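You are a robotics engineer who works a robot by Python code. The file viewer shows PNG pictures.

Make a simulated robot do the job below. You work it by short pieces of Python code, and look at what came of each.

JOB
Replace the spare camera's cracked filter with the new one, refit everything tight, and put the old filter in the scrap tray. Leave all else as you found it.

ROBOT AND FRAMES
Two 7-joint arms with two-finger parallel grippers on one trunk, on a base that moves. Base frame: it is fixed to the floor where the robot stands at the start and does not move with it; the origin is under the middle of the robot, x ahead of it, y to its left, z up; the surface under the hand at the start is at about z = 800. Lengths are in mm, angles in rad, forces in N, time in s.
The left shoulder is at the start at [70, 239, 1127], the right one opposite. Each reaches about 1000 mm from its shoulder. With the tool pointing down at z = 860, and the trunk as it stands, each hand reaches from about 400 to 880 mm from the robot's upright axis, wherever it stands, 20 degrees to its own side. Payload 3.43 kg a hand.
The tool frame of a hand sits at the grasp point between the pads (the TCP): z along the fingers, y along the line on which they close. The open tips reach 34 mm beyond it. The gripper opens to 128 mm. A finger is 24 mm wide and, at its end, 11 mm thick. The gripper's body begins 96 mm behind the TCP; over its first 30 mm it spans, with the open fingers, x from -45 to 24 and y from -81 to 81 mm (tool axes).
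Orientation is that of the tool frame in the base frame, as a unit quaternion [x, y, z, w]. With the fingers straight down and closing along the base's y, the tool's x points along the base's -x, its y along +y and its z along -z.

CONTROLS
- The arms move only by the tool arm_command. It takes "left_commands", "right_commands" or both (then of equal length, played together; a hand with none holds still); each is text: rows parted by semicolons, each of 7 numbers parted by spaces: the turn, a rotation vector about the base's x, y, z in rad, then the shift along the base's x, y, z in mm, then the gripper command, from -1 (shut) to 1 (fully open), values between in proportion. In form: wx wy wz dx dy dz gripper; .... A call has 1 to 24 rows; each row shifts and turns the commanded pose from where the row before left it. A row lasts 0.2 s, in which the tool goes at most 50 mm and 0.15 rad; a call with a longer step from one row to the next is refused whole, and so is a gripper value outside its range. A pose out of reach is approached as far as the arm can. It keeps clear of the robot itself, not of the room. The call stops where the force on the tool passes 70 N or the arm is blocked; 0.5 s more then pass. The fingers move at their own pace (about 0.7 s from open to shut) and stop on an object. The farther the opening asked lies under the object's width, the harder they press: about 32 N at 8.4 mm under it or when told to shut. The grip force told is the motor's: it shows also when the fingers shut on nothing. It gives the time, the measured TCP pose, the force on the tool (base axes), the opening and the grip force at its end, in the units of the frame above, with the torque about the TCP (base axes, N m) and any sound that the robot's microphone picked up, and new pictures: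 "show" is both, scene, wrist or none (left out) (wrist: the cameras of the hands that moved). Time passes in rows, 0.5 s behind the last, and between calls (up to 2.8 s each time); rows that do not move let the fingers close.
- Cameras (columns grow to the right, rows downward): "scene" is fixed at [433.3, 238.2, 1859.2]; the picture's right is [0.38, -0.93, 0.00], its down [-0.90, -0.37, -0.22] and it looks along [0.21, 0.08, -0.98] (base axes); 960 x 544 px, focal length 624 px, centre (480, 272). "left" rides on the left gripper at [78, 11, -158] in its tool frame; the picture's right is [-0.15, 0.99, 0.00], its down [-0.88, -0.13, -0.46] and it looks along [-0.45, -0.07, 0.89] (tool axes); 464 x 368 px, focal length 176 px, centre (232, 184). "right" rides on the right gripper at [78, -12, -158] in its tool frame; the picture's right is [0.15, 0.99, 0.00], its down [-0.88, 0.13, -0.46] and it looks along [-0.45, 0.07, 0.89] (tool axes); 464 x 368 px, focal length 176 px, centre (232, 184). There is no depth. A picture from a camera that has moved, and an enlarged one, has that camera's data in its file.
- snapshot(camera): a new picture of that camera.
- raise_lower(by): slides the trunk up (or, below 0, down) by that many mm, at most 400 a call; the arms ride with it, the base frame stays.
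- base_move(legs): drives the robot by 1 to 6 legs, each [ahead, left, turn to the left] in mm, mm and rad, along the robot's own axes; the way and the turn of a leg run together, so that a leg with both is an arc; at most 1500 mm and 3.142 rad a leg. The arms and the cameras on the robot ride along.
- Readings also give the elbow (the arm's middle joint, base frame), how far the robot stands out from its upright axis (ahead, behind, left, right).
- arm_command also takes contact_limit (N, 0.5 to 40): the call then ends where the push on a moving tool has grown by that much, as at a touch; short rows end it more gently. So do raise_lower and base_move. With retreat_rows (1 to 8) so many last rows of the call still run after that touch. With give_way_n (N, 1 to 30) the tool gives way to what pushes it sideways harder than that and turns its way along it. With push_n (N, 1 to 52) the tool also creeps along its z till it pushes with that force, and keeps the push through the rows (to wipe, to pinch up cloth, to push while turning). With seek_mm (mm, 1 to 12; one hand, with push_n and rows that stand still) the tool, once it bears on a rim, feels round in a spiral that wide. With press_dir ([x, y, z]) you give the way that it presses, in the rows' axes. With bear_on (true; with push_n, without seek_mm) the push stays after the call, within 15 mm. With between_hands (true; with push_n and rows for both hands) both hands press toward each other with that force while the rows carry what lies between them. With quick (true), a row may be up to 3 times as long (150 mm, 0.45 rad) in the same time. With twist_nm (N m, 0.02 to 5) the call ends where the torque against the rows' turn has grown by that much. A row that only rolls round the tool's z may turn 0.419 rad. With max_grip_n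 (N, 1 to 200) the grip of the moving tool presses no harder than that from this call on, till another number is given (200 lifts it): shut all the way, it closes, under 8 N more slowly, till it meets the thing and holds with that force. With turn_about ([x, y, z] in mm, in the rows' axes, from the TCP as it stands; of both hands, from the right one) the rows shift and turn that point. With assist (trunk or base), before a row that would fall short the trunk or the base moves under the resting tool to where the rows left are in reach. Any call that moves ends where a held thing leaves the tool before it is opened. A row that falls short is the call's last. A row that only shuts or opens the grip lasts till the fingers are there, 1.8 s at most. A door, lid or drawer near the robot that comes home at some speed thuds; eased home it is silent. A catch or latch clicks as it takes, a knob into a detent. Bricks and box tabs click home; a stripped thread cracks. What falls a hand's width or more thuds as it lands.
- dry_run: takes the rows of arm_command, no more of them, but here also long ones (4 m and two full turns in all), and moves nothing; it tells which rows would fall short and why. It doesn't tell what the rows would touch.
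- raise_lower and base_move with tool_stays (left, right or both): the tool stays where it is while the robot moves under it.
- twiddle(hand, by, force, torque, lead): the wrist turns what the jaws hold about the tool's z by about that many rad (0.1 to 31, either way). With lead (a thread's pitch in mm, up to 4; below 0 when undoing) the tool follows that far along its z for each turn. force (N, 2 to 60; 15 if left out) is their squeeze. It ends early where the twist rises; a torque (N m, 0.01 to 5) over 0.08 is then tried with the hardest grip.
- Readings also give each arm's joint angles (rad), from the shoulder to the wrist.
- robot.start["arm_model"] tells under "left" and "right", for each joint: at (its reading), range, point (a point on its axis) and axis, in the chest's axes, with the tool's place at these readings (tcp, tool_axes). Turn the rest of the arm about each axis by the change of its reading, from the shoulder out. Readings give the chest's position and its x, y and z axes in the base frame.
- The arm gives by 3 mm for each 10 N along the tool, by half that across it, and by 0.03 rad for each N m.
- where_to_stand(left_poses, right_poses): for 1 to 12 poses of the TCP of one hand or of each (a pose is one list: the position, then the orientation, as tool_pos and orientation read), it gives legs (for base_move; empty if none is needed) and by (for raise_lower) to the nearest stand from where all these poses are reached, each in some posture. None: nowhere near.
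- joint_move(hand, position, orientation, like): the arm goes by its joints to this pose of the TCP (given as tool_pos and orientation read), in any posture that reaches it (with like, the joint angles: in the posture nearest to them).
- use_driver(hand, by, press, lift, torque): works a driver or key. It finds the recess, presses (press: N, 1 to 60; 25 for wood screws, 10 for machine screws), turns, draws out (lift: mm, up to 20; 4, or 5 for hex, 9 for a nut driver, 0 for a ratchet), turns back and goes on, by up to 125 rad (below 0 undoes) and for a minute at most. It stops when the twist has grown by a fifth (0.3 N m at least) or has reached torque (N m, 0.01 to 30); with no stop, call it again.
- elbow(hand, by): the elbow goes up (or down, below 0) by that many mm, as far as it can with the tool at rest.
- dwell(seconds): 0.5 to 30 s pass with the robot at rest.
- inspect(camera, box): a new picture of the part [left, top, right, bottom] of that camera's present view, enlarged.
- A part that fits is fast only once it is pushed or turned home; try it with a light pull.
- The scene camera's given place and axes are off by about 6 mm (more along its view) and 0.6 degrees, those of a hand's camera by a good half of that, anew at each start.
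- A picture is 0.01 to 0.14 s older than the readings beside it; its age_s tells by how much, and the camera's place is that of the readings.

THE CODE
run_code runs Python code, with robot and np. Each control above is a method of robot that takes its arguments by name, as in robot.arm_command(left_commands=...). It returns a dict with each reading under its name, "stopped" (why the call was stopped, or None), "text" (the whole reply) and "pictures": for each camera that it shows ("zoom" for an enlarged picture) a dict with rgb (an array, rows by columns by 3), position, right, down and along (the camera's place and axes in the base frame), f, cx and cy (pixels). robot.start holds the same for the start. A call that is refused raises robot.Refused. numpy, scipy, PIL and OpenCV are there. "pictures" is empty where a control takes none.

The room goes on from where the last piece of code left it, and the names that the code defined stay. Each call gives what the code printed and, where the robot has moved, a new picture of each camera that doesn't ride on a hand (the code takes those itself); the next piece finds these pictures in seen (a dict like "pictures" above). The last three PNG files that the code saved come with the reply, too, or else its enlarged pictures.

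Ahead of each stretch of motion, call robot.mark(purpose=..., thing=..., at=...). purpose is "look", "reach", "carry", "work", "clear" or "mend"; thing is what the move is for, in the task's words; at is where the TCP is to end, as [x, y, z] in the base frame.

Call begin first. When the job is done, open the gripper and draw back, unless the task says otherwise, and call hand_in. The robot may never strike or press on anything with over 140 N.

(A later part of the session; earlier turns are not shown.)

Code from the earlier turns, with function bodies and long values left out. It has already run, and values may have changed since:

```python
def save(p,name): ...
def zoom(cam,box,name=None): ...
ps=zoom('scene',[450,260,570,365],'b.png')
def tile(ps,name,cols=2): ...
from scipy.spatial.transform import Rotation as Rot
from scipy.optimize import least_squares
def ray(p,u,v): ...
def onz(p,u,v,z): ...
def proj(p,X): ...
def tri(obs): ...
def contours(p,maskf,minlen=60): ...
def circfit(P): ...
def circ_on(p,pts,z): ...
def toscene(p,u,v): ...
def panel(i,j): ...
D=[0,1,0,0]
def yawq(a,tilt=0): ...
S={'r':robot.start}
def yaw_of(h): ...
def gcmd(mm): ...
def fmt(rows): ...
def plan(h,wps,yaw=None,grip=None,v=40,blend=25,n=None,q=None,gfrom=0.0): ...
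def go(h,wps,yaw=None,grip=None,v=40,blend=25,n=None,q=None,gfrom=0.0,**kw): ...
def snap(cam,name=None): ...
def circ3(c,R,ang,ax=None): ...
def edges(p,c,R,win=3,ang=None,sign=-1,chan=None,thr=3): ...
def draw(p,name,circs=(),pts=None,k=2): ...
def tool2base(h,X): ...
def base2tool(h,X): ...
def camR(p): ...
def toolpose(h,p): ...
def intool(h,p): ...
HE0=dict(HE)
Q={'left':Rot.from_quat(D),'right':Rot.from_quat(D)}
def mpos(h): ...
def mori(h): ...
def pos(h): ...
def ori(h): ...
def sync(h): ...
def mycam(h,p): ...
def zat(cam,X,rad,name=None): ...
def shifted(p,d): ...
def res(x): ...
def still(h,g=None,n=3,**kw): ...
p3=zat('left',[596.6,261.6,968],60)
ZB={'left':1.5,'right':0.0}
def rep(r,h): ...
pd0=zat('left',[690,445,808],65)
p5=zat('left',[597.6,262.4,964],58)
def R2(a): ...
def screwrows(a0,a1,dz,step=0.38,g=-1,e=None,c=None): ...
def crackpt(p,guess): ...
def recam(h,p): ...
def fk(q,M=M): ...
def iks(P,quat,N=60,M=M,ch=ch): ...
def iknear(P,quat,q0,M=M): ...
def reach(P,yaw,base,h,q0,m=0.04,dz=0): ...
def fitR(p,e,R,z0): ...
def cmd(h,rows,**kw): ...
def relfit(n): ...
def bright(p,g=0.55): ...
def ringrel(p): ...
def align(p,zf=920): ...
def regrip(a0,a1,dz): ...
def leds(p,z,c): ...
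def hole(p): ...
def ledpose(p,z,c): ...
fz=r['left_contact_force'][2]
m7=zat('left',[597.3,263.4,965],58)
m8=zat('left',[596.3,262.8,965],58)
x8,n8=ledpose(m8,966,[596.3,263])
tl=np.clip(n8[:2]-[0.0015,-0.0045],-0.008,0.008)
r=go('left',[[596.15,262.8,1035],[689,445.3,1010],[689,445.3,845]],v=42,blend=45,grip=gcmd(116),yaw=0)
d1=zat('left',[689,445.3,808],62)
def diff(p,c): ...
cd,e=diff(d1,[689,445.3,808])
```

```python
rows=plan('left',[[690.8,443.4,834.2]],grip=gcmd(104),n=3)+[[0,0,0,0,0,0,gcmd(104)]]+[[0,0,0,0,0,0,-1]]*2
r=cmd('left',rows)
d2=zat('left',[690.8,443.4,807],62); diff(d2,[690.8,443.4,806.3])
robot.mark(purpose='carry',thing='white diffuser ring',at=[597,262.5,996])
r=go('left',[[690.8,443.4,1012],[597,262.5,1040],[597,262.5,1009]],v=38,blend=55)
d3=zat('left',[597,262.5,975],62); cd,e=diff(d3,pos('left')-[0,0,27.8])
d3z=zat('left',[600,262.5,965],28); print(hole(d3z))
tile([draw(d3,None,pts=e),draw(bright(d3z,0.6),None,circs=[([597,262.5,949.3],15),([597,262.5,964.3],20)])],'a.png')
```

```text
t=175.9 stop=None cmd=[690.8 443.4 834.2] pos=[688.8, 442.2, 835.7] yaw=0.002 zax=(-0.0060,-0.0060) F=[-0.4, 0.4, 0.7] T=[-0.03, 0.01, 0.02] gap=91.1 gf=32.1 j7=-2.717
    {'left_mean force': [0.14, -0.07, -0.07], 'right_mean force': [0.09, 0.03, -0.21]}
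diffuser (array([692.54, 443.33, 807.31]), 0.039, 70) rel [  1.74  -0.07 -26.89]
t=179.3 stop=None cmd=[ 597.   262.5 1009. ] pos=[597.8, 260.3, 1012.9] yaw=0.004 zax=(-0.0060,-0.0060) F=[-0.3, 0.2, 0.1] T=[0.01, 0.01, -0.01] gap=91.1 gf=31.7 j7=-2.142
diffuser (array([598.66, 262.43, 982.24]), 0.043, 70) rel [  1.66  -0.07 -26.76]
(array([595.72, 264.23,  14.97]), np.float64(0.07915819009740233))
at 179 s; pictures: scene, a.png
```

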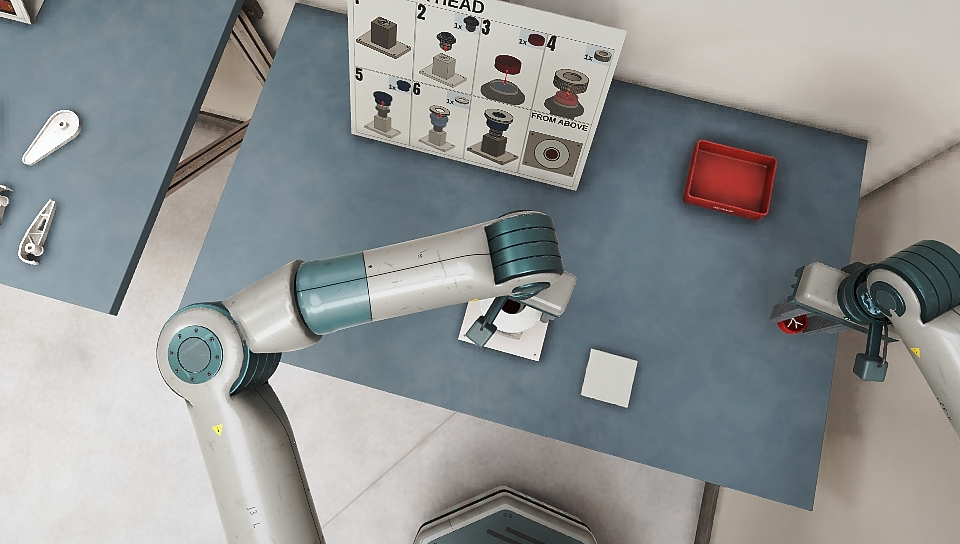

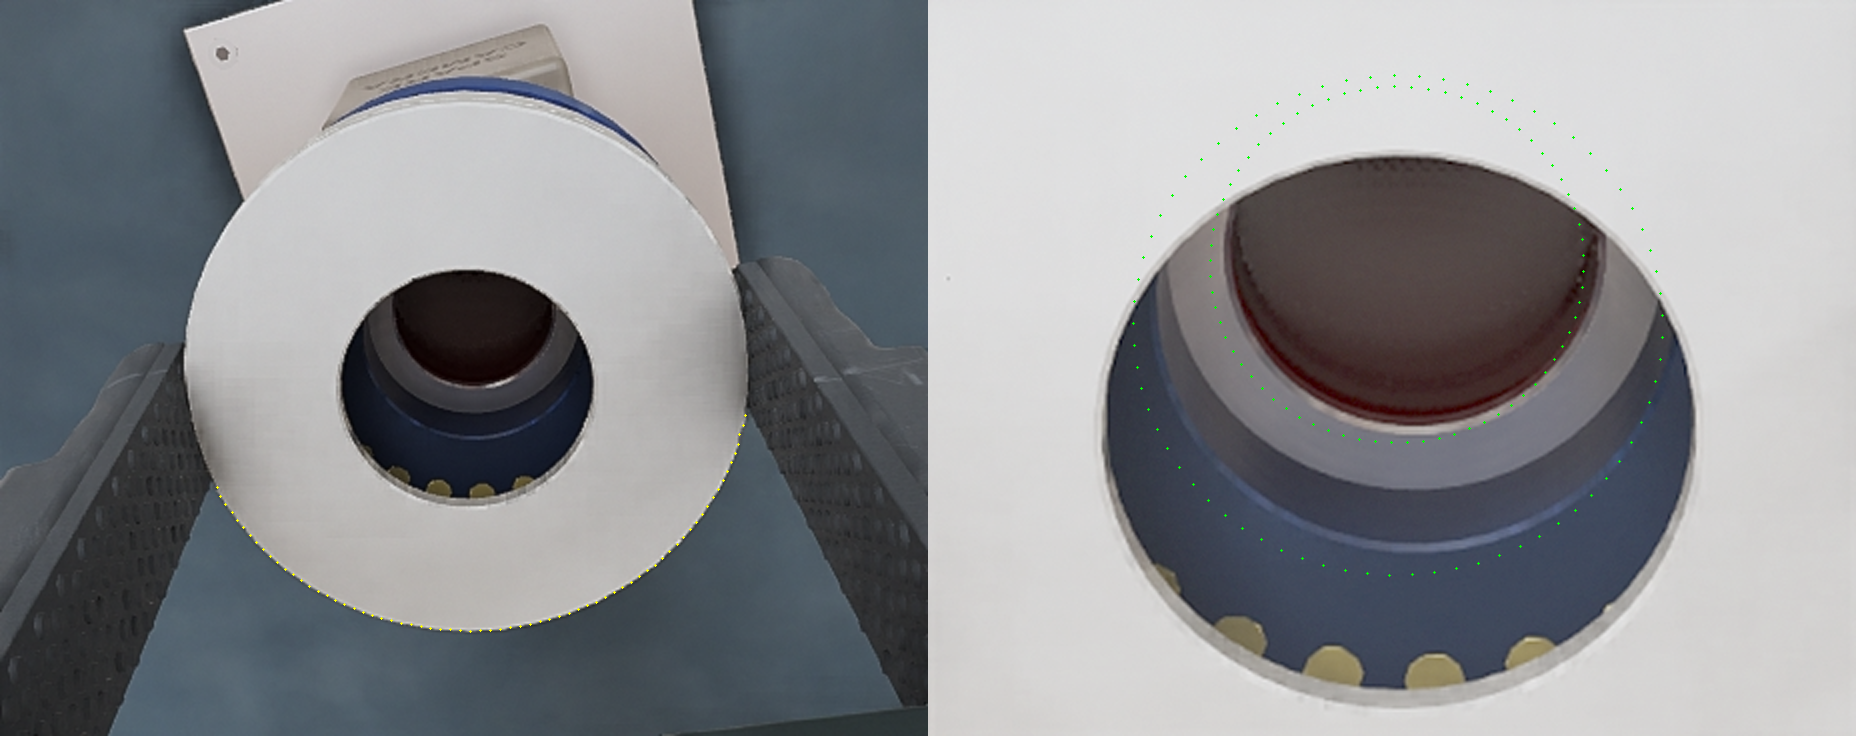

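```python
def lightedges(p,c):
    eo=edges(p,[c[0],c[1],c[2]-10.5],42,2.0,np.pi+np.linspace(-0.6,0.6,40),chan=[-1,0,1])
    ei=edges(bright(p,0.6),[c[0],c[1],c[2]-11],20,1.8,np.linspace(-1.2,1.2,50),thr=1)
    return eo,ei
c5=np.array([597.35,262.26,964.37]); eo,ei=lightedges(p5,c5)
rad=lambda p,e,c,dz:np.linalg.norm(np.array([onz(p,u,v,c[2]+dz) for u,v in e])[:,:2]-c[:2],axis=1)
Ro,Ri=np.median(rad(p5,eo,c5,-10.5)),np.median(rad(p5,ei,c5,-11)); print(Ro,Ri,rad(p5,ei,c5,-11)[::7])
def lightfit(p,c):
    eo,ei=lightedges(p,c)
    s=least_squares(lambda x:np.r_[rad(p,eo,x,-10.5)-Ro,rad(p,ei,x,-11)-Ri],c,loss='cauchy',f_scale=0.15); print('light',s.x,np.median(np.abs(s.fun))); return s.x,np.r_[eo,ei]
lightfit(p5,c5); cL,eL=lightfit(d3,[595.2,264.1,965])
def diffpose(p,c):
    eo=edges(p,c,46.1,2,np.linspace(-1.9,1.9,90)); ei=edges(p,c,20.6,1.5,np.pi+np.linspace(-1.3,1.3,50),sign=1)
    def dist(e,x):
        n=Rot.from_rotvec([0,x[3],0]).apply([0,0,1]); out=[]
        for u,v in e:
            o,d=ray(p,u,v); out.append(np.linalg.norm(o+d*((x[:3]-o)@n)/(d@n)-x[:3]))
        return np.array(out)
    s=least_squares(lambda x:np.r_[dist(eo,x)-46.1,dist(ei,x)-x[4]],[*c,0,20.6],loss='cauchy',f_scale=0.15)
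    print('diff',s.x[:3],'rel',s.x[:3]-p['tcp'],'tilt',s.x[3].round(4),'Ri',s.x[4].round(2),np.median(np.abs(s.fun)).round(3)); return s.x,np.r_[eo,ei]
diffpose(p3,[596.5,261.5,967.6]); diffpose(d1,[690.7,443.3,806.2]); xD,eD=diffpose(d3,cd)
print(hole(p3))
draw(bright(d3,0.8),'a.png',pts=np.r_[eL,eD]);
```

```text
42.249999999999986 19.36999999999997 [19.28 19.32 19.33 19.28 19.42 19.46 19.55 19.6 ]
light [597.33 262.44 964.46] 0.03248922234798712
light [595.28 264.21 964.35] 0.025771341048750784
diff [596.67 261.39 966.89] rel [  0.07  -0.21 -28.61] tilt -0.0116 Ri 20.97 0.079
diff [690.27 443.25 806.4 ] rel [  1.27  -2.05 -38.6 ] tilt -0.012 Ri 20.78 0.048
diff [598.54 262.26 981.69] rel [  1.54  -0.24 -27.31] tilt -0.0175 Ri 20.89 0.079
(array([596.69, 261.56,  14.99]), np.float64(0.041410896463831115))
at 179 s; pictures: a.png
```

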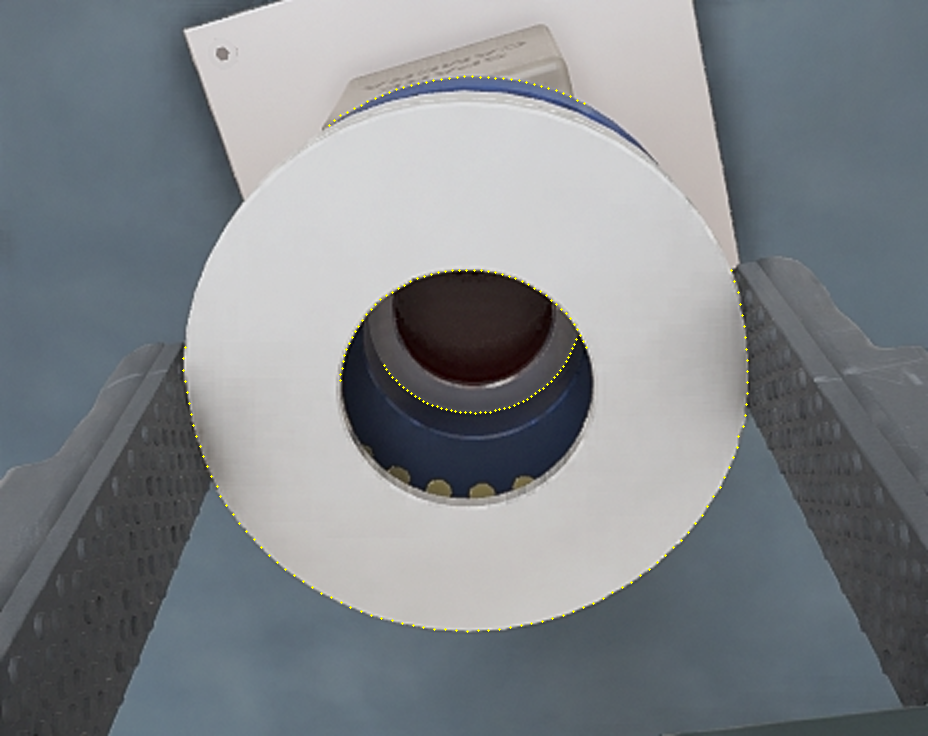

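```python
d4=zat('left',[597,262.5,975],62); cL,eL=lightfit(d4,[595.8,263.7,964.4]); xD,eD=diffpose(d4,cd)
R=camR(d4['raw'])*HE0['left'][0].inv(); print(R.apply([0,0,1]).round(4).tolist())
sh=cL[:2]+[0.25,-0.2]-xD[:2]; print('shift',sh)
# descend to just above the rim, correcting on the way
rows=[[0.001,-0.0015,0,sh[0]*0.45,sh[1]*0.45,-2.5,-1]]*2+[[0,0,0,0,0,0,-1]]
r=cmd('left',rows); Q['left']=Rot.from_quat(D)
d5=zat('left',[596,263.5,972],62); cL,eL=lightfit(d5,cL); xD,eD=diffpose(d5,pos('left')+[1.6,-0.1,-27])
print('shift',cL[:2]+[0.25,-0.2]-xD[:2]); draw(bright(d5,0.8),'a.png',pts=np.r_[eL,eD]);
```

```text
light [595.28 264.22 964.34] 0.03446705527176519
diff [598.58 262.25 981.62] rel [  1.58  -0.25 -27.38] tilt -0.018 Ri 20.9 0.08
[-0.0072, -0.0079, -0.9999]
shift [-3.05  1.77]
t=180.0 stop=None cmd=[ 594.26  264.09 1004.  ] pos=[593.7, 263.2, 1006.8] yaw=0.002 zax=(0.0040,-0.0020) F=[-0.1, 0.3, 0.4] T=[-0.02, -0.01, -0.01] gap=91.1 gf=32.0 j7=-2.133
light [592.41 263.2  972.77] 0.11139249289433018
diff [595.87 263.88 976.67] rel [  1.61  -0.21 -27.33] tilt -0.0161 Ri 20.96 0.094
shift [-3.21 -0.87]
at 180 s; pictures: scene, a.png
```

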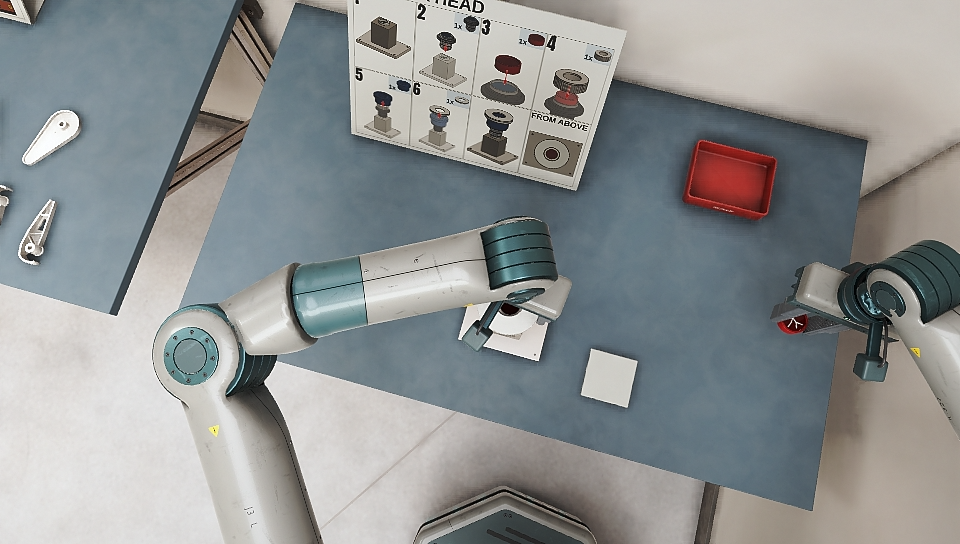

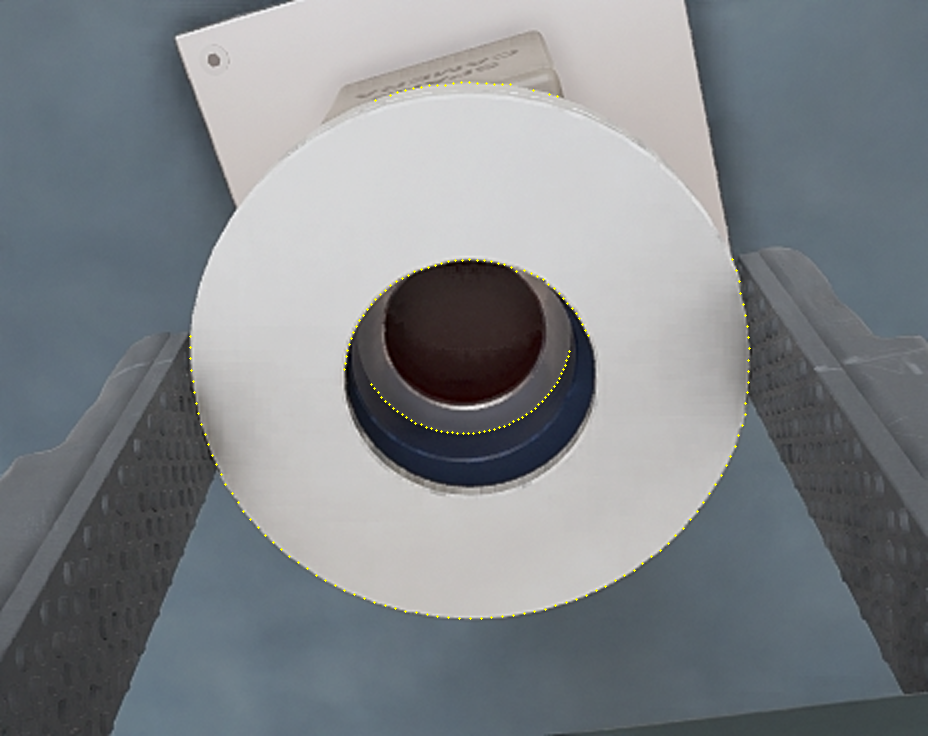

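```python
def borefit(p,c,z):
    eo,ei=lightedges(p,[c[0],c[1],z]); return least_squares(lambda x:rad(p,ei,np.r_[x,z],-11)-Ri,c[:2],loss='cauchy',f_scale=0.15).x
d6=zat('left',[596,263.5,972],62)
print('ref p3',borefit(p3,[596.5,261.5],964.4),hole(p3))
for p in (d5,d6): print(borefit(p,[595.8,263.4],964.4),hole(p)); diffpose(p,pos('left')+[1.6,-0.1,-27])
```

```text
ref p3 [596.46 261.52] (array([596.69, 261.56,  14.99]), np.float64(0.041410896463831115))
[596.45 262.74] (array([596.72, 262.72,  14.98]), np.float64(0.07493451187749489))
diff [595.87 263.88 976.67] rel [  1.61  -0.21 -27.33] tilt -0.0161 Ri 20.96 0.094
[596.45 262.73] (array([596.72, 262.72,  14.98]), np.float64(0.07538057196493053))
diff [595.9  263.87 976.61] rel [  1.64  -0.22 -27.39] tilt -0.0167 Ri 20.97 0.089
at 180 s; pictures: 345_zoom.png
```

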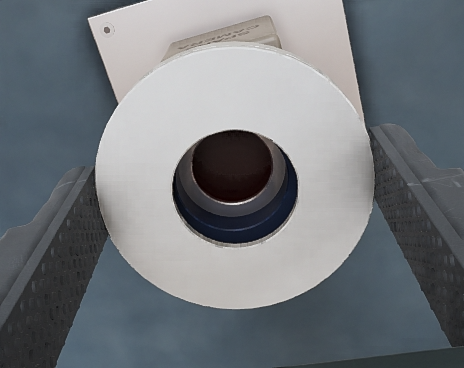

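```python
robot.mark(purpose='work',thing='white diffuser ring',at=[594.8,263,995])
r=cmd('left',[[0,0,0,0.5,-1.1,-0.5,-1]]+[[0,0,0,0,0,-0.9,-1]]*11,contact_limit=3)
d7=zat('left',[596,263,968],62); print(borefit(d7,[596.4,262.8],964.4),hole(d7)); xD,eD=diffpose(d7,pos('left')+[1.6,-0.1,-27]); draw(bright(d7,0.8),'a.png');
```

```text
t=182.2 stop=stopped in row 9 (left hand): the force on the tool changed by as much as was asked; the commanded pose now lies on the row's line, as far along as the tool got cmd=[594.76 262.99 999.1 ] pos=[594.1, 263.0, 1000.9] yaw=0.002 zax=(0.0000,-0.0060) F=[-0.1, -1.2, 0.7] T=[-0.09, 0.04, 0.01] gap=91.1 gf=32.2 j7=-2.133
[597.18 261.82] (array([597.45, 261.81,  15.01]), np.float64(0.07546728502945754))
diff [596.4  262.76 971.52] rel [  1.64  -0.23 -27.58] tilt -0.0198 Ri 20.94 0.095
at 182 s; pictures: scene, a.png
```

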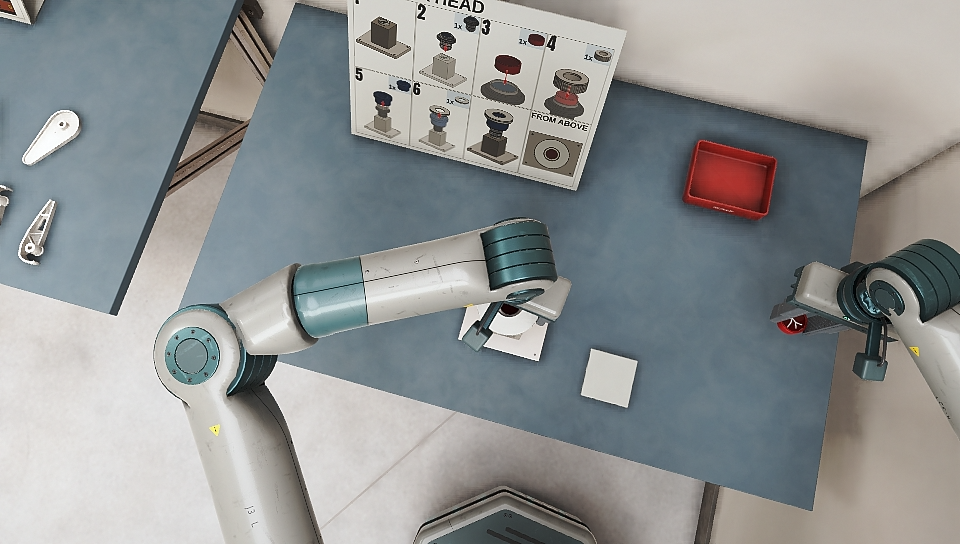

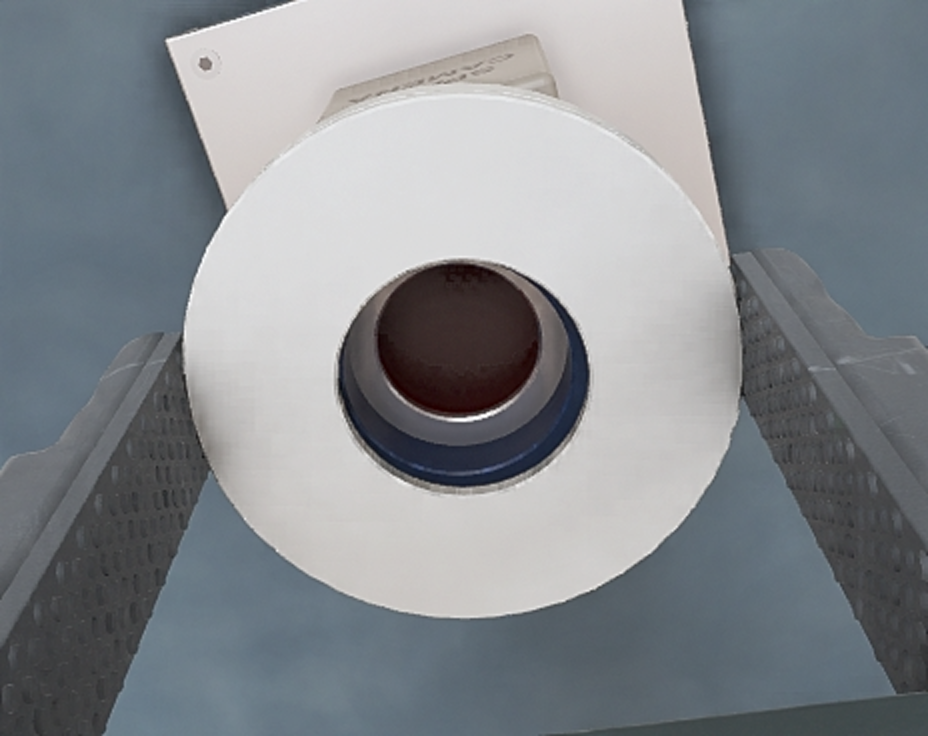

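```python
r=cmd('left',[[0,0,0,0.5,-0.6,0.1,-1],[0,0,0,0.45,-0.55,0,-1]]+[[0,0,0,0,0,-0.6,-1]]*8,contact_limit=4)
d8=zat('left',[596,263,968],62); print(borefit(d8,[597,262],964.4),hole(d8)); xD,eD=diffpose(d8,pos('left')+[1.6,-0.1,-27]); draw(bright(d8,0.8),'a.png');
```

```text
t=184.4 stop=None cmd=[595.71 261.84 994.4 ] pos=[595.1, 261.3, 997.3] yaw=0.004 zax=(0.0000,-0.0020) F=[0.2, -0.2, 0.3] T=[-0.01, 0.0, 0.01] gap=91.1 gf=32.0 j7=-2.129
[596.7  262.07] (array([597.09, 261.97,  14.92]), np.float64(0.04104797663046167))
diff [597.42 261.69 967.05] rel [  1.71  -0.15 -27.35] tilt -0.0126 Ri 21.11 0.09
at 184 s; pictures: scene, a.png
```

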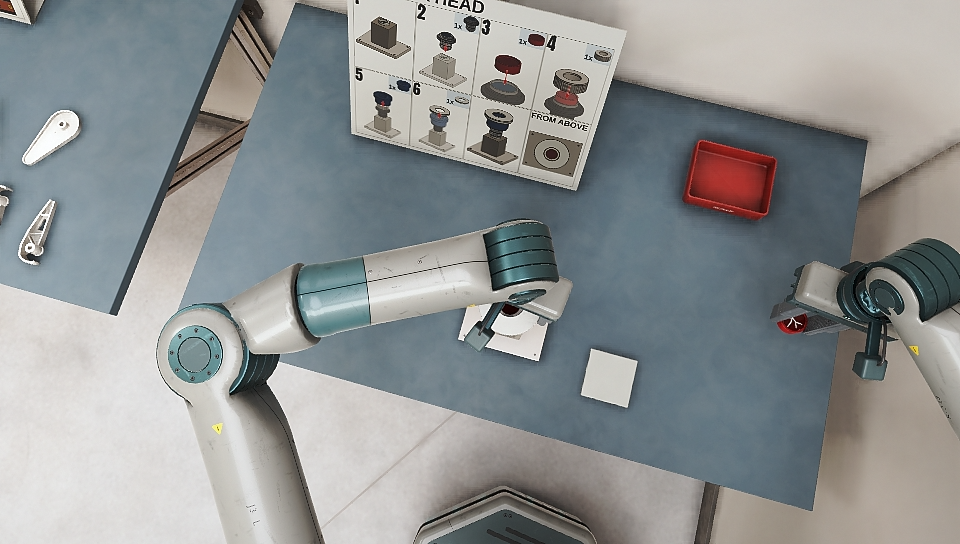

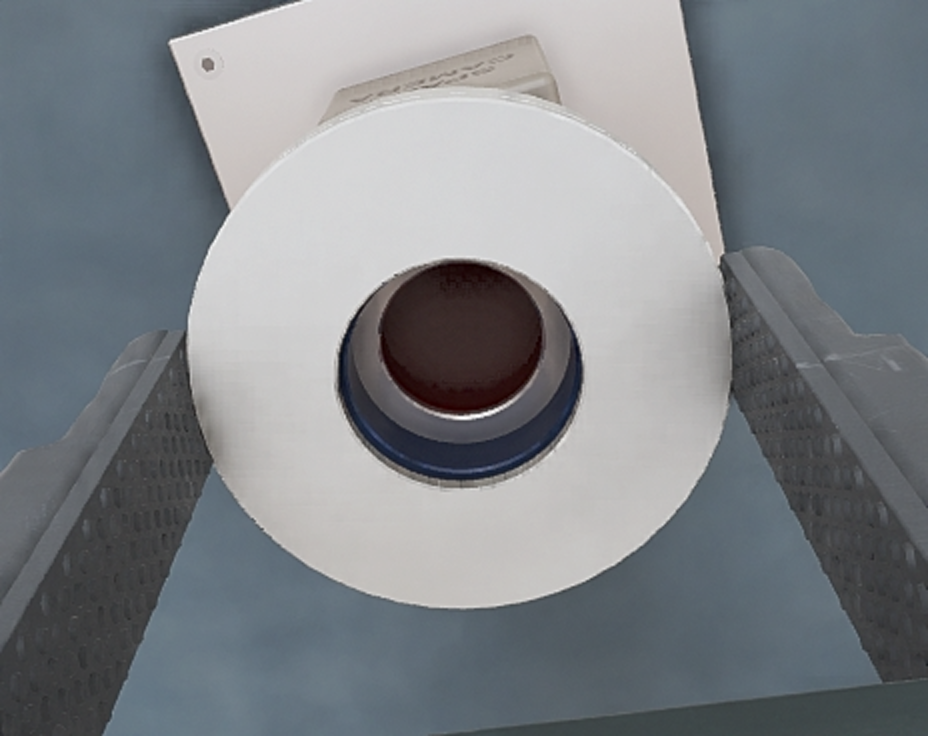

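```python
r=cmd('left',[[0,0,0,-0.15,0.1,-1,-1]]+[[0,0,0,0,0,-1,-1]]*7,contact_limit=15)
d9=zat('left',[596,263,965],62); xD,eD=diffpose(d9,pos('left')+[1.6,-0.1,-27]); tile([draw(bright(p3,0.8),None),draw(bright(d9,0.8),None)],'a.png')
```

```text
t=186.6 stop=None cmd=[595.56 261.94 986.4 ] pos=[595.4, 262.7, 996.4] yaw=0.002 zax=(0.0060,-0.0020) F=[1.0, 3.5, 14.2] T=[0.02, 0.0, -0.03] gap=91.1 gf=32.0 j7=-2.131
    {'heard': 'snap'}
diff [597.34 261.71 958.96] rel [  1.78  -0.23 -27.44] tilt -0.0041 Ri 21.07 0.096
at 187 s; pictures: scene, a.png
```

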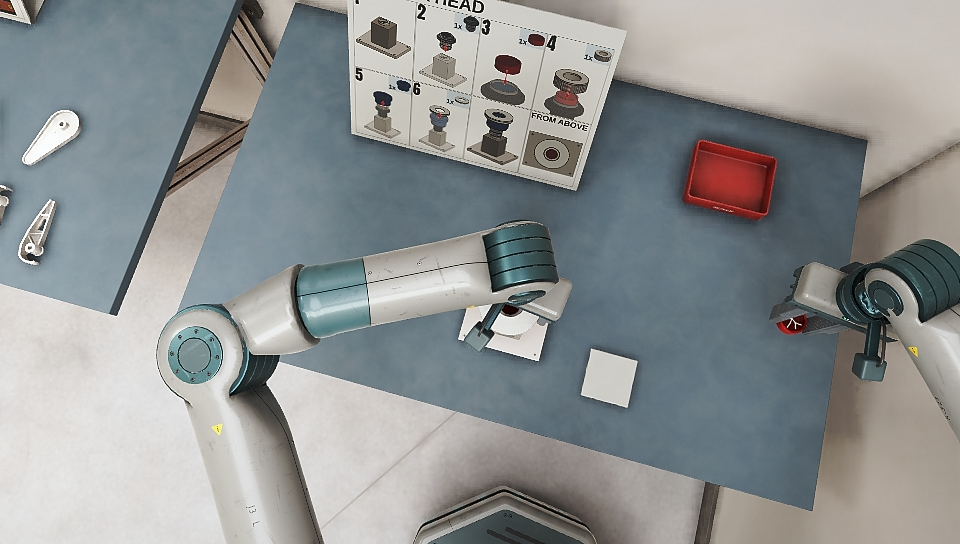

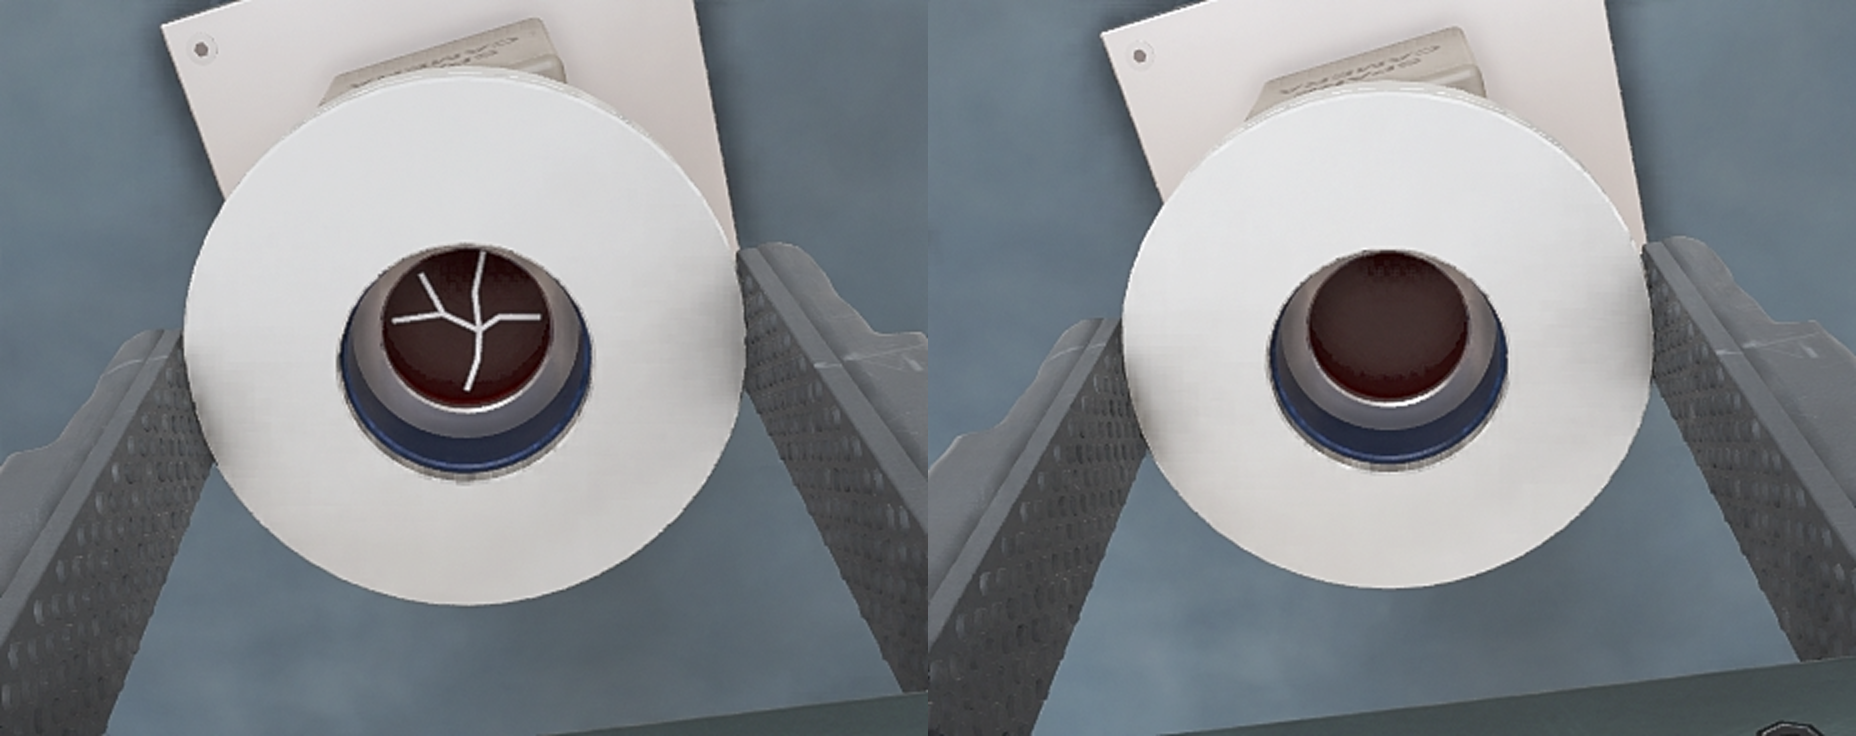

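```python
r=cmd('left',[[0,0,0,0,0.1,3,-1]]*2+[[0,0,0,0,0,1.7,-1],[0,0,0,0,0,0.8,-1]]+[[0,0,0,0,0,0,-1]]*3)
fz=r['left_mean force'][2]
if fz>-1.8 and 'heard' not in r:
    r=cmd('left',[[0,0,0,0,0,min(1.5,0.38*(fz+2.6)),-1]]+[[0,0,0,0,0,0,-1]]*3)
d10=zat('left',[596,263,965],62); xD,eD=diffpose(d10,pos('left')+[1.6,-0.1,-27]); draw(bright(d10,0.8),'a.png')
print(r['right_tool_pos'],r['right_elbow'],r['right_finger_gap'],r['stands out'],r['chest position'])
```

```text
t=188.0 stop=None cmd=[595.56 262.14 994.9 ] pos=[595.6, 262.8, 996.5] yaw=0.000 zax=(0.0000,-0.0040) F=[-1.4, -1.5, -5.3] T=[-0.05, -0.01, -0.04] gap=91.1 gf=31.9 j7=-2.133
    {'left_mean force': [-1.17, -1.71, -5.34], 'right_mean force': [0.02, 0.01, -0.12]}
diff [597.27 261.89 967.39] rel [  1.71  -0.24 -27.51] tilt -0.0116 Ri 21.0 0.088
[726.6, -119.1, 1001.1] [476.0, -352.2, 1197.5] 37.0 [781.0, 299.0, 600.0, 423.0] [5.0, 0.5, 1121.3]
at 188 s; pictures: scene, a.png
```

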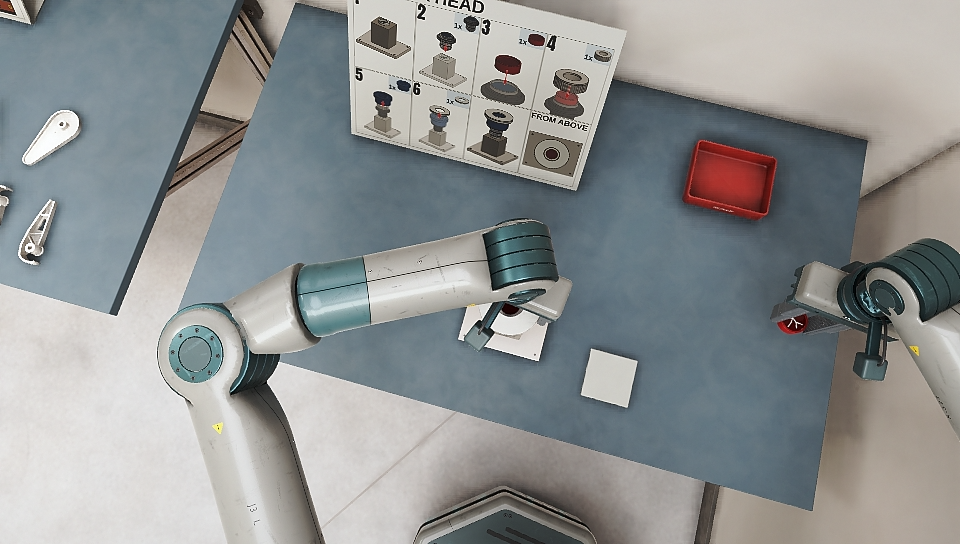

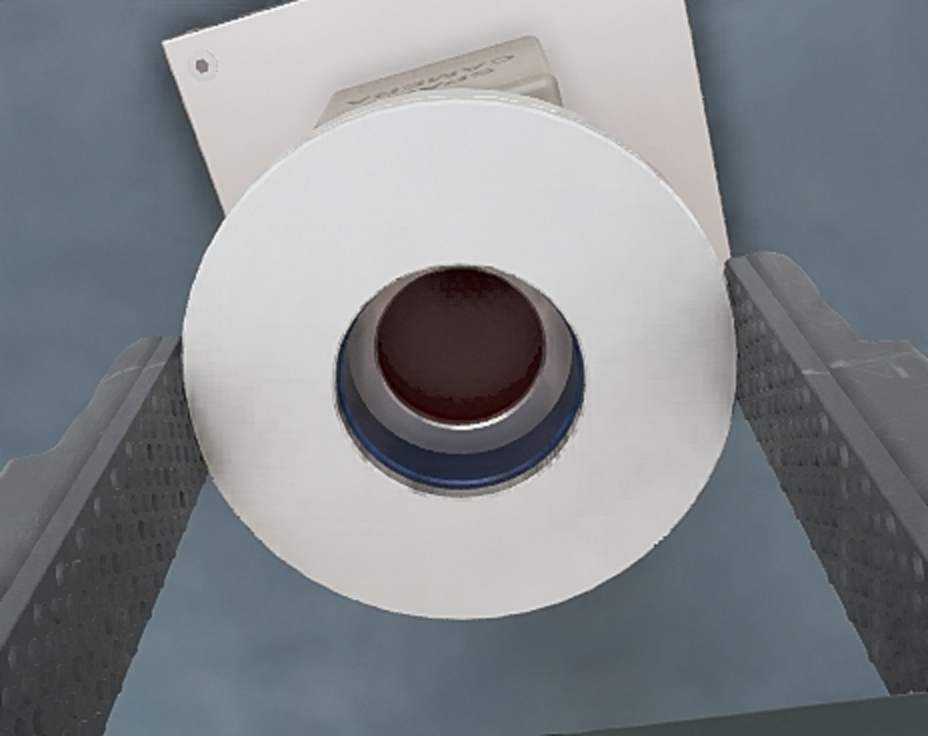

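```python
robot.mark(purpose='clear',thing='white diffuser ring',at=[420,350,1090])
still('left',1.0,1)
r=go('left',[[595.6,262.1,1050],[420,350,1090]],v=42,blend=30)
s23=zoom('scene',[450,260,570,365]); tile([ps,s23],'c.png')
w=zoom('scene',[660,460,780,544],'a.png')
sc=snap('scene')
print('floor/skirting',onz(sc,705,482,0),onz(sc,696,543,0),'top',onz(sc,720,486,90),onz(sc,713,543,90))
print('tray rim',[onz(sc,u,v,840) for u,v in [(698,140),(777,158),(767,216),(686,196)]])
print(robot.dry_run(right_commands='0 0 0 42 58 -50 -1; 0 0 0 0 0 -112 -1')['text'])
snap('right','r.png');
```

```text
t=189.8 stop=None cmd=[595.56 262.14 994.9 ] pos=[595.7, 263.1, 996.4] yaw=0.000 zax=(-0.0020,-0.0060) F=[-0.1, -0.1, 0.0] T=[0.03, 0.01, -0.02] gap=128.1 gf=0.1 j7=-2.135
    {'left_mean force': [-0.28, -0.13, -0.32], 'right_mean force': [0.03, -0.07, -0.18]}
t=192.1 stop=None cmd=[ 420.  350. 1090.] pos=[417.6, 349.4, 1093.1] yaw=0.000 zax=(0.0000,-0.0060) F=[0.8, 0.1, -0.4] T=[-0.03, -0.01, 0.04] gap=128.1 gf=0.1 j7=-2.016
floor/skirting [ 498.25 -424.11    0.  ] [ 334.27 -449.52    0.  ] top [ 500.44 -432.64   90.  ] [ 355.93 -457.92   90.  ]
tray rim [array([1012.76,   58.96,  840.  ]), array([1032.12,  -79.26,  840.  ]), array([923.17, -92.81, 840.  ]), array([905.67,  46.62, 840.  ])]
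every row is in reach
at 192 s; pictures: scene, c.png, a.png, r.png
```

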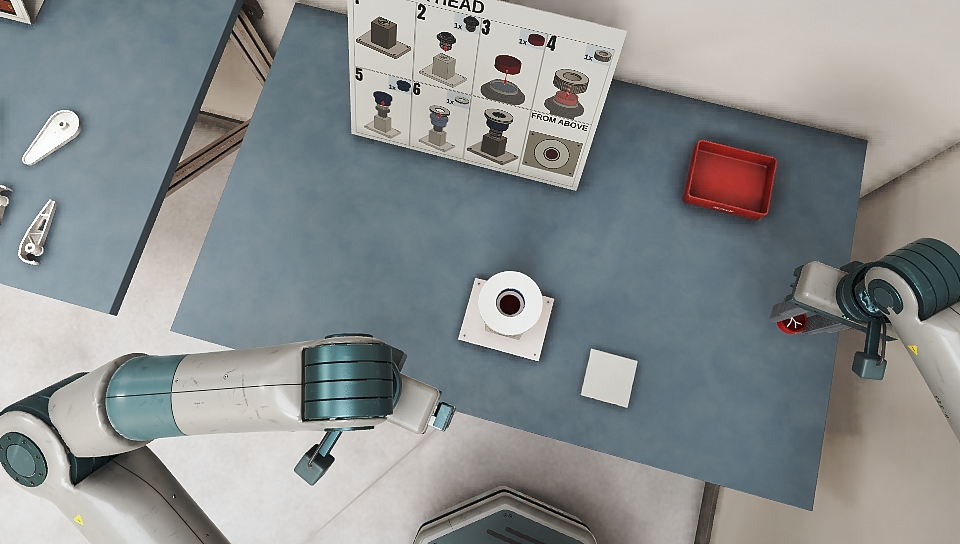

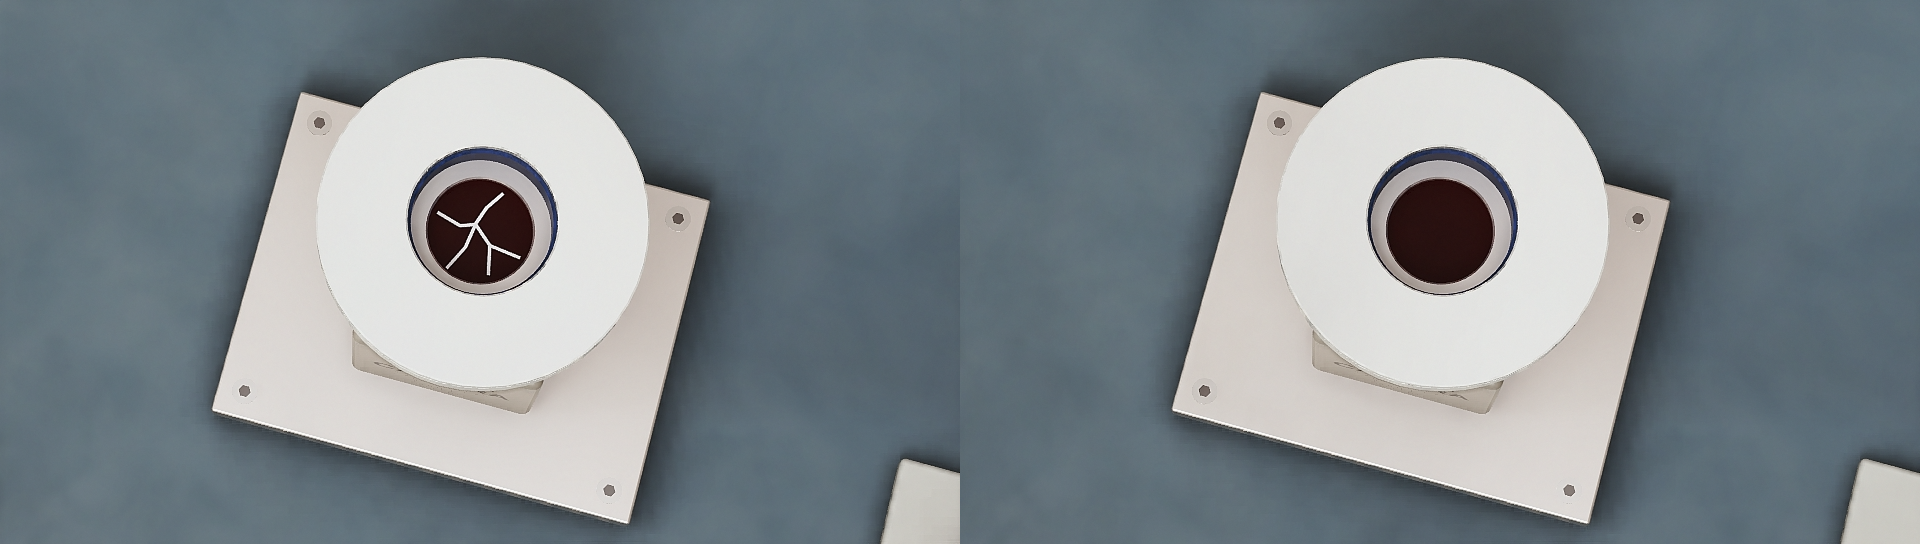

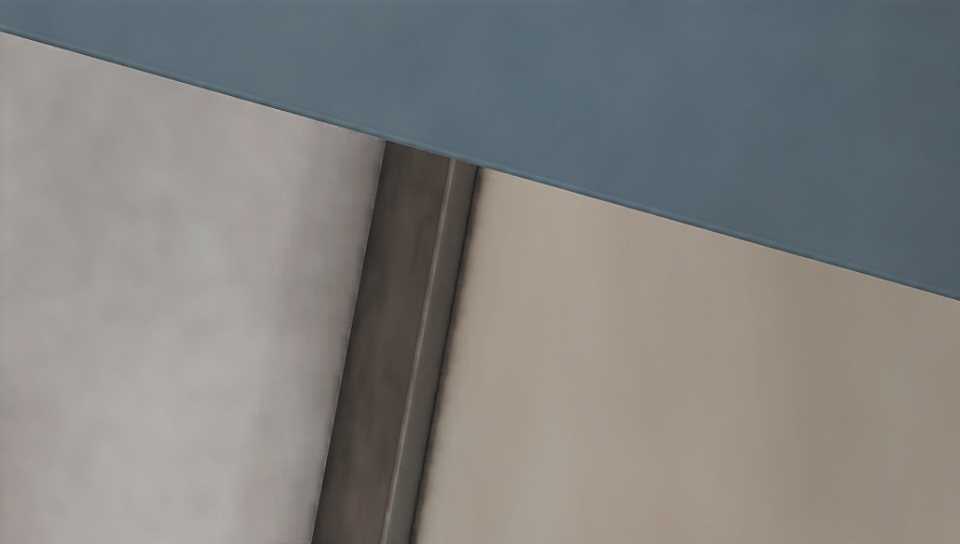

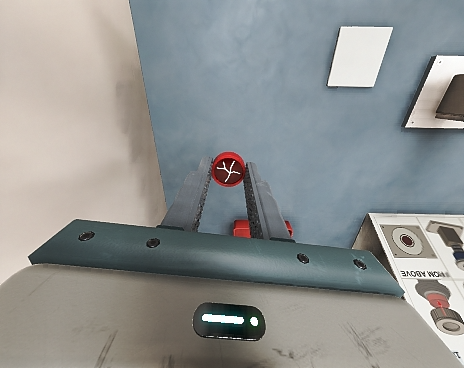

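```python
robot.mark(purpose='carry',thing='old cracked filter',at=[962,-12,845])
r=robot.base_move(legs=[[200,90,0]]); S['r']=r; sync('right'); sync('left'); rep(r,'right'); print(r['robot x, y, heading'],r['right_elbow'],r['left_tool_pos'])
t1=zat('right',[965,-10,820],110); draw(t1,'a.png');
st=zoom('scene',[660,130,800,230])
```

```text
t=194.6 stop=None cmd=[ 925.9  -34.4 1001.6] pos=[925.9, -34.4, 1001.6] yaw=-0.006 zax=(0.0060,-0.0100) F=[-0.7, 0.7, -0.5] T=[-0.04, -0.02, -0.01] gap=37.0 gf=9.5 j7=-2.281
[199.7, 89.2, -0.001] [676.1, -265.2, 1197.9] [621.9, 436.9, 1093.9]
at 195 s; pictures: scene, a.png
```

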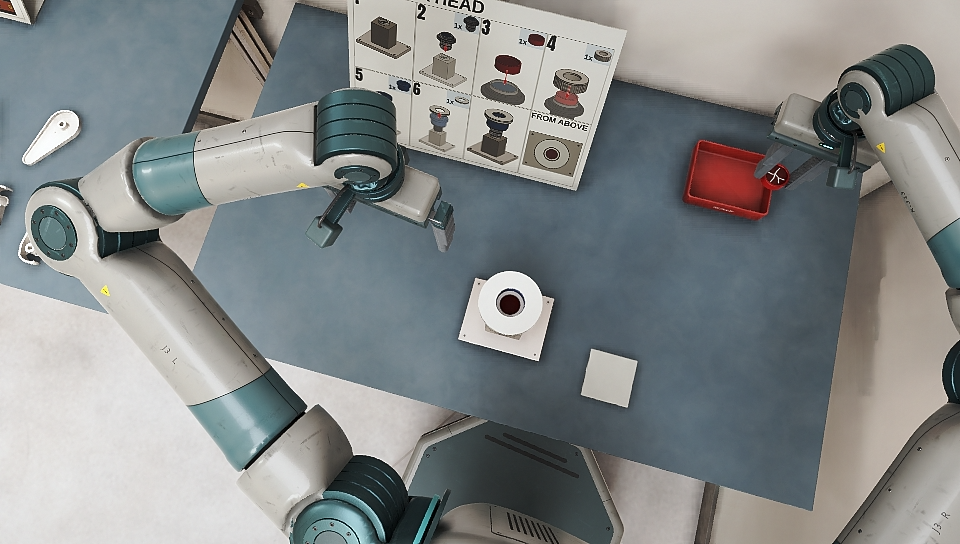

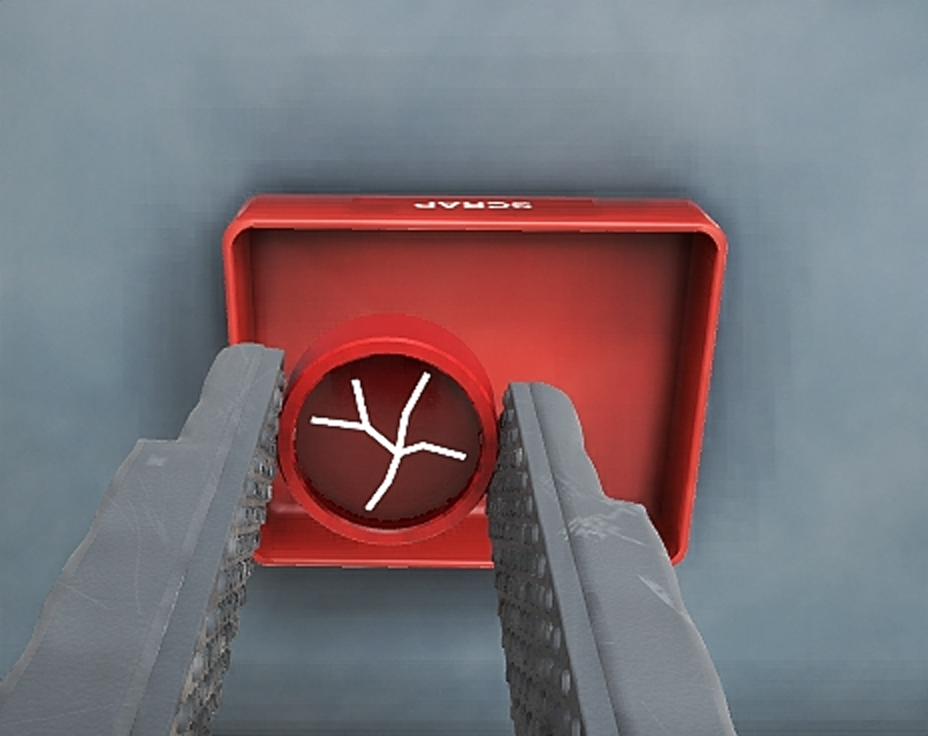

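```python
print([onz(t1,u/2,v/2,843) for u,v in [(225,222),(728,228),(683,568)]])
rows=plan('right',[[963,-10,930],[963,-10,860]],v=36,blend=30,yaw=0.1)
t=robot.dry_run(right_commands=fmt(rows+[[0,0,0,0,0,-22,-1]]))['text']; print(t)
if 'every row' in t:
    r=cmd('right',rows)
    r=cmd('right',[[0,0,0,0,0,-3,-1]]*3+[[0,0,0,0,0,-1.5,-1]]*9,contact_limit=3)
    draw(zat('right',[965,-10,820],90),'a.png'); print(r['right_elbow'])
```

```text
[array([925.22, -82.17, 843.  ]), array([907.8 ,  49.47, 843.  ]), array([1009.82,   63.16,  843.  ])]
every row is in reach
t=196.5 stop=None cmd=[963. -10. 860.] pos=[964.1, -12.1, 859.9] yaw=0.104 zax=(0.0061,-0.0017) F=[0.8, -0.2, -0.2] T=[-0.03, 0.01, -0.04] gap=37.0 gf=9.7 j7=-2.478
t=199.1 stop=stopped in row 11 (right hand): the force on the tool changed by as much as was asked; the commanded pose now lies on the row's line, as far along as the tool got cmd=[963.  -10.  843.7] pos=[964.7, -7.2, 843.7] yaw=0.100 zax=(0.0022,-0.0039) F=[0.7, 0.5, -0.1] T=[-0.07, 0.02, 0.0] gap=37.0 gf=9.2 j7=-2.478
[693.2, -218.8, 1106.4]
at 199 s; pictures: scene, a.png
```

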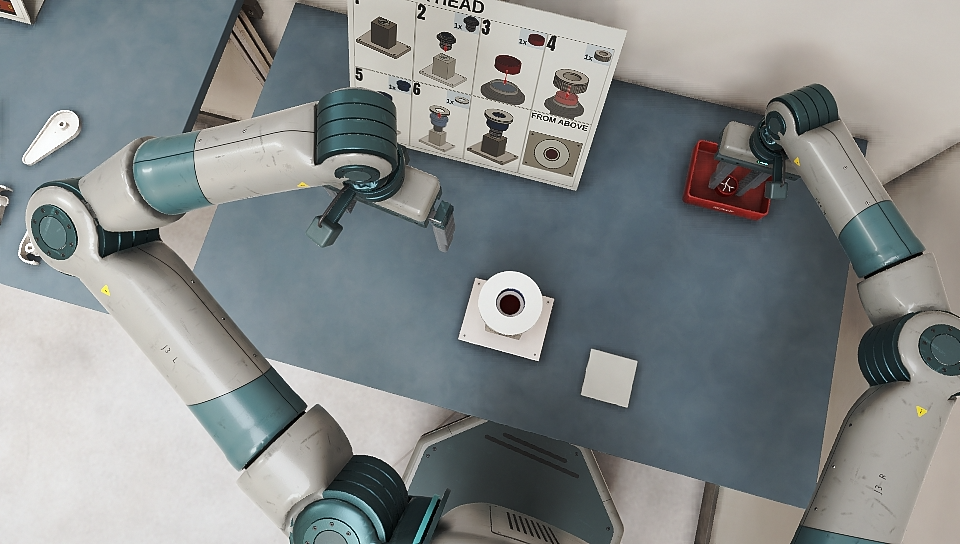

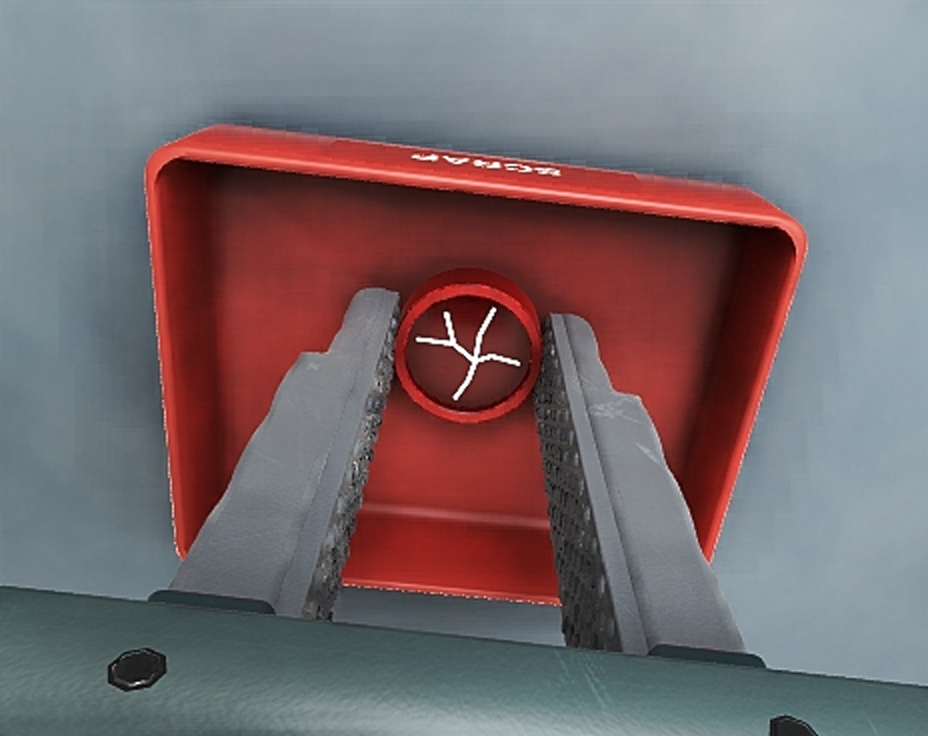

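```python
robot.mark(purpose='clear',thing='old cracked filter',at=[925,-15,1020])
still('right',gcmd(58),1)
r=go('right',[[963,-10,930],[925,-15,1020]],v=40,blend=30,grip=1.0,gfrom=0.45)
print(r['right_elbow'],r['left_finger_gap'])
tile([st,zoom('scene',[660,130,800,230])],'c.png')
tile([draw(zat('right',[965,-10,820],100),None),draw(zat('left',[597,262,915],110),None)],'a.png')
```

```text
t=199.7 stop=None cmd=[963.  -10.  843.7] pos=[964.4, -8.3, 843.9] yaw=0.102 zax=(0.0042,-0.0038) F=[0.0, 0.6, 1.0] T=[-0.04, 0.0, 0.0] gap=57.7 gf=0.0 j7=-2.477
    {'left_mean force': [0.05, 0.09, -0.05], 'right_mean force': [0.07, -0.31, -0.18]}
t=201.6 stop=None cmd=[ 925.  -15. 1020.] pos=[922.8, -12.8, 1018.0] yaw=0.102 zax=(0.0041,-0.0018) F=[0.6, 0.7, 0.1] T=[0.01, 0.01, -0.02] gap=127.7 gf=0.0 j7=-2.368
[679.2, -249.9, 1201.4] 128.1
at 202 s; pictures: scene, c.png, a.png
```

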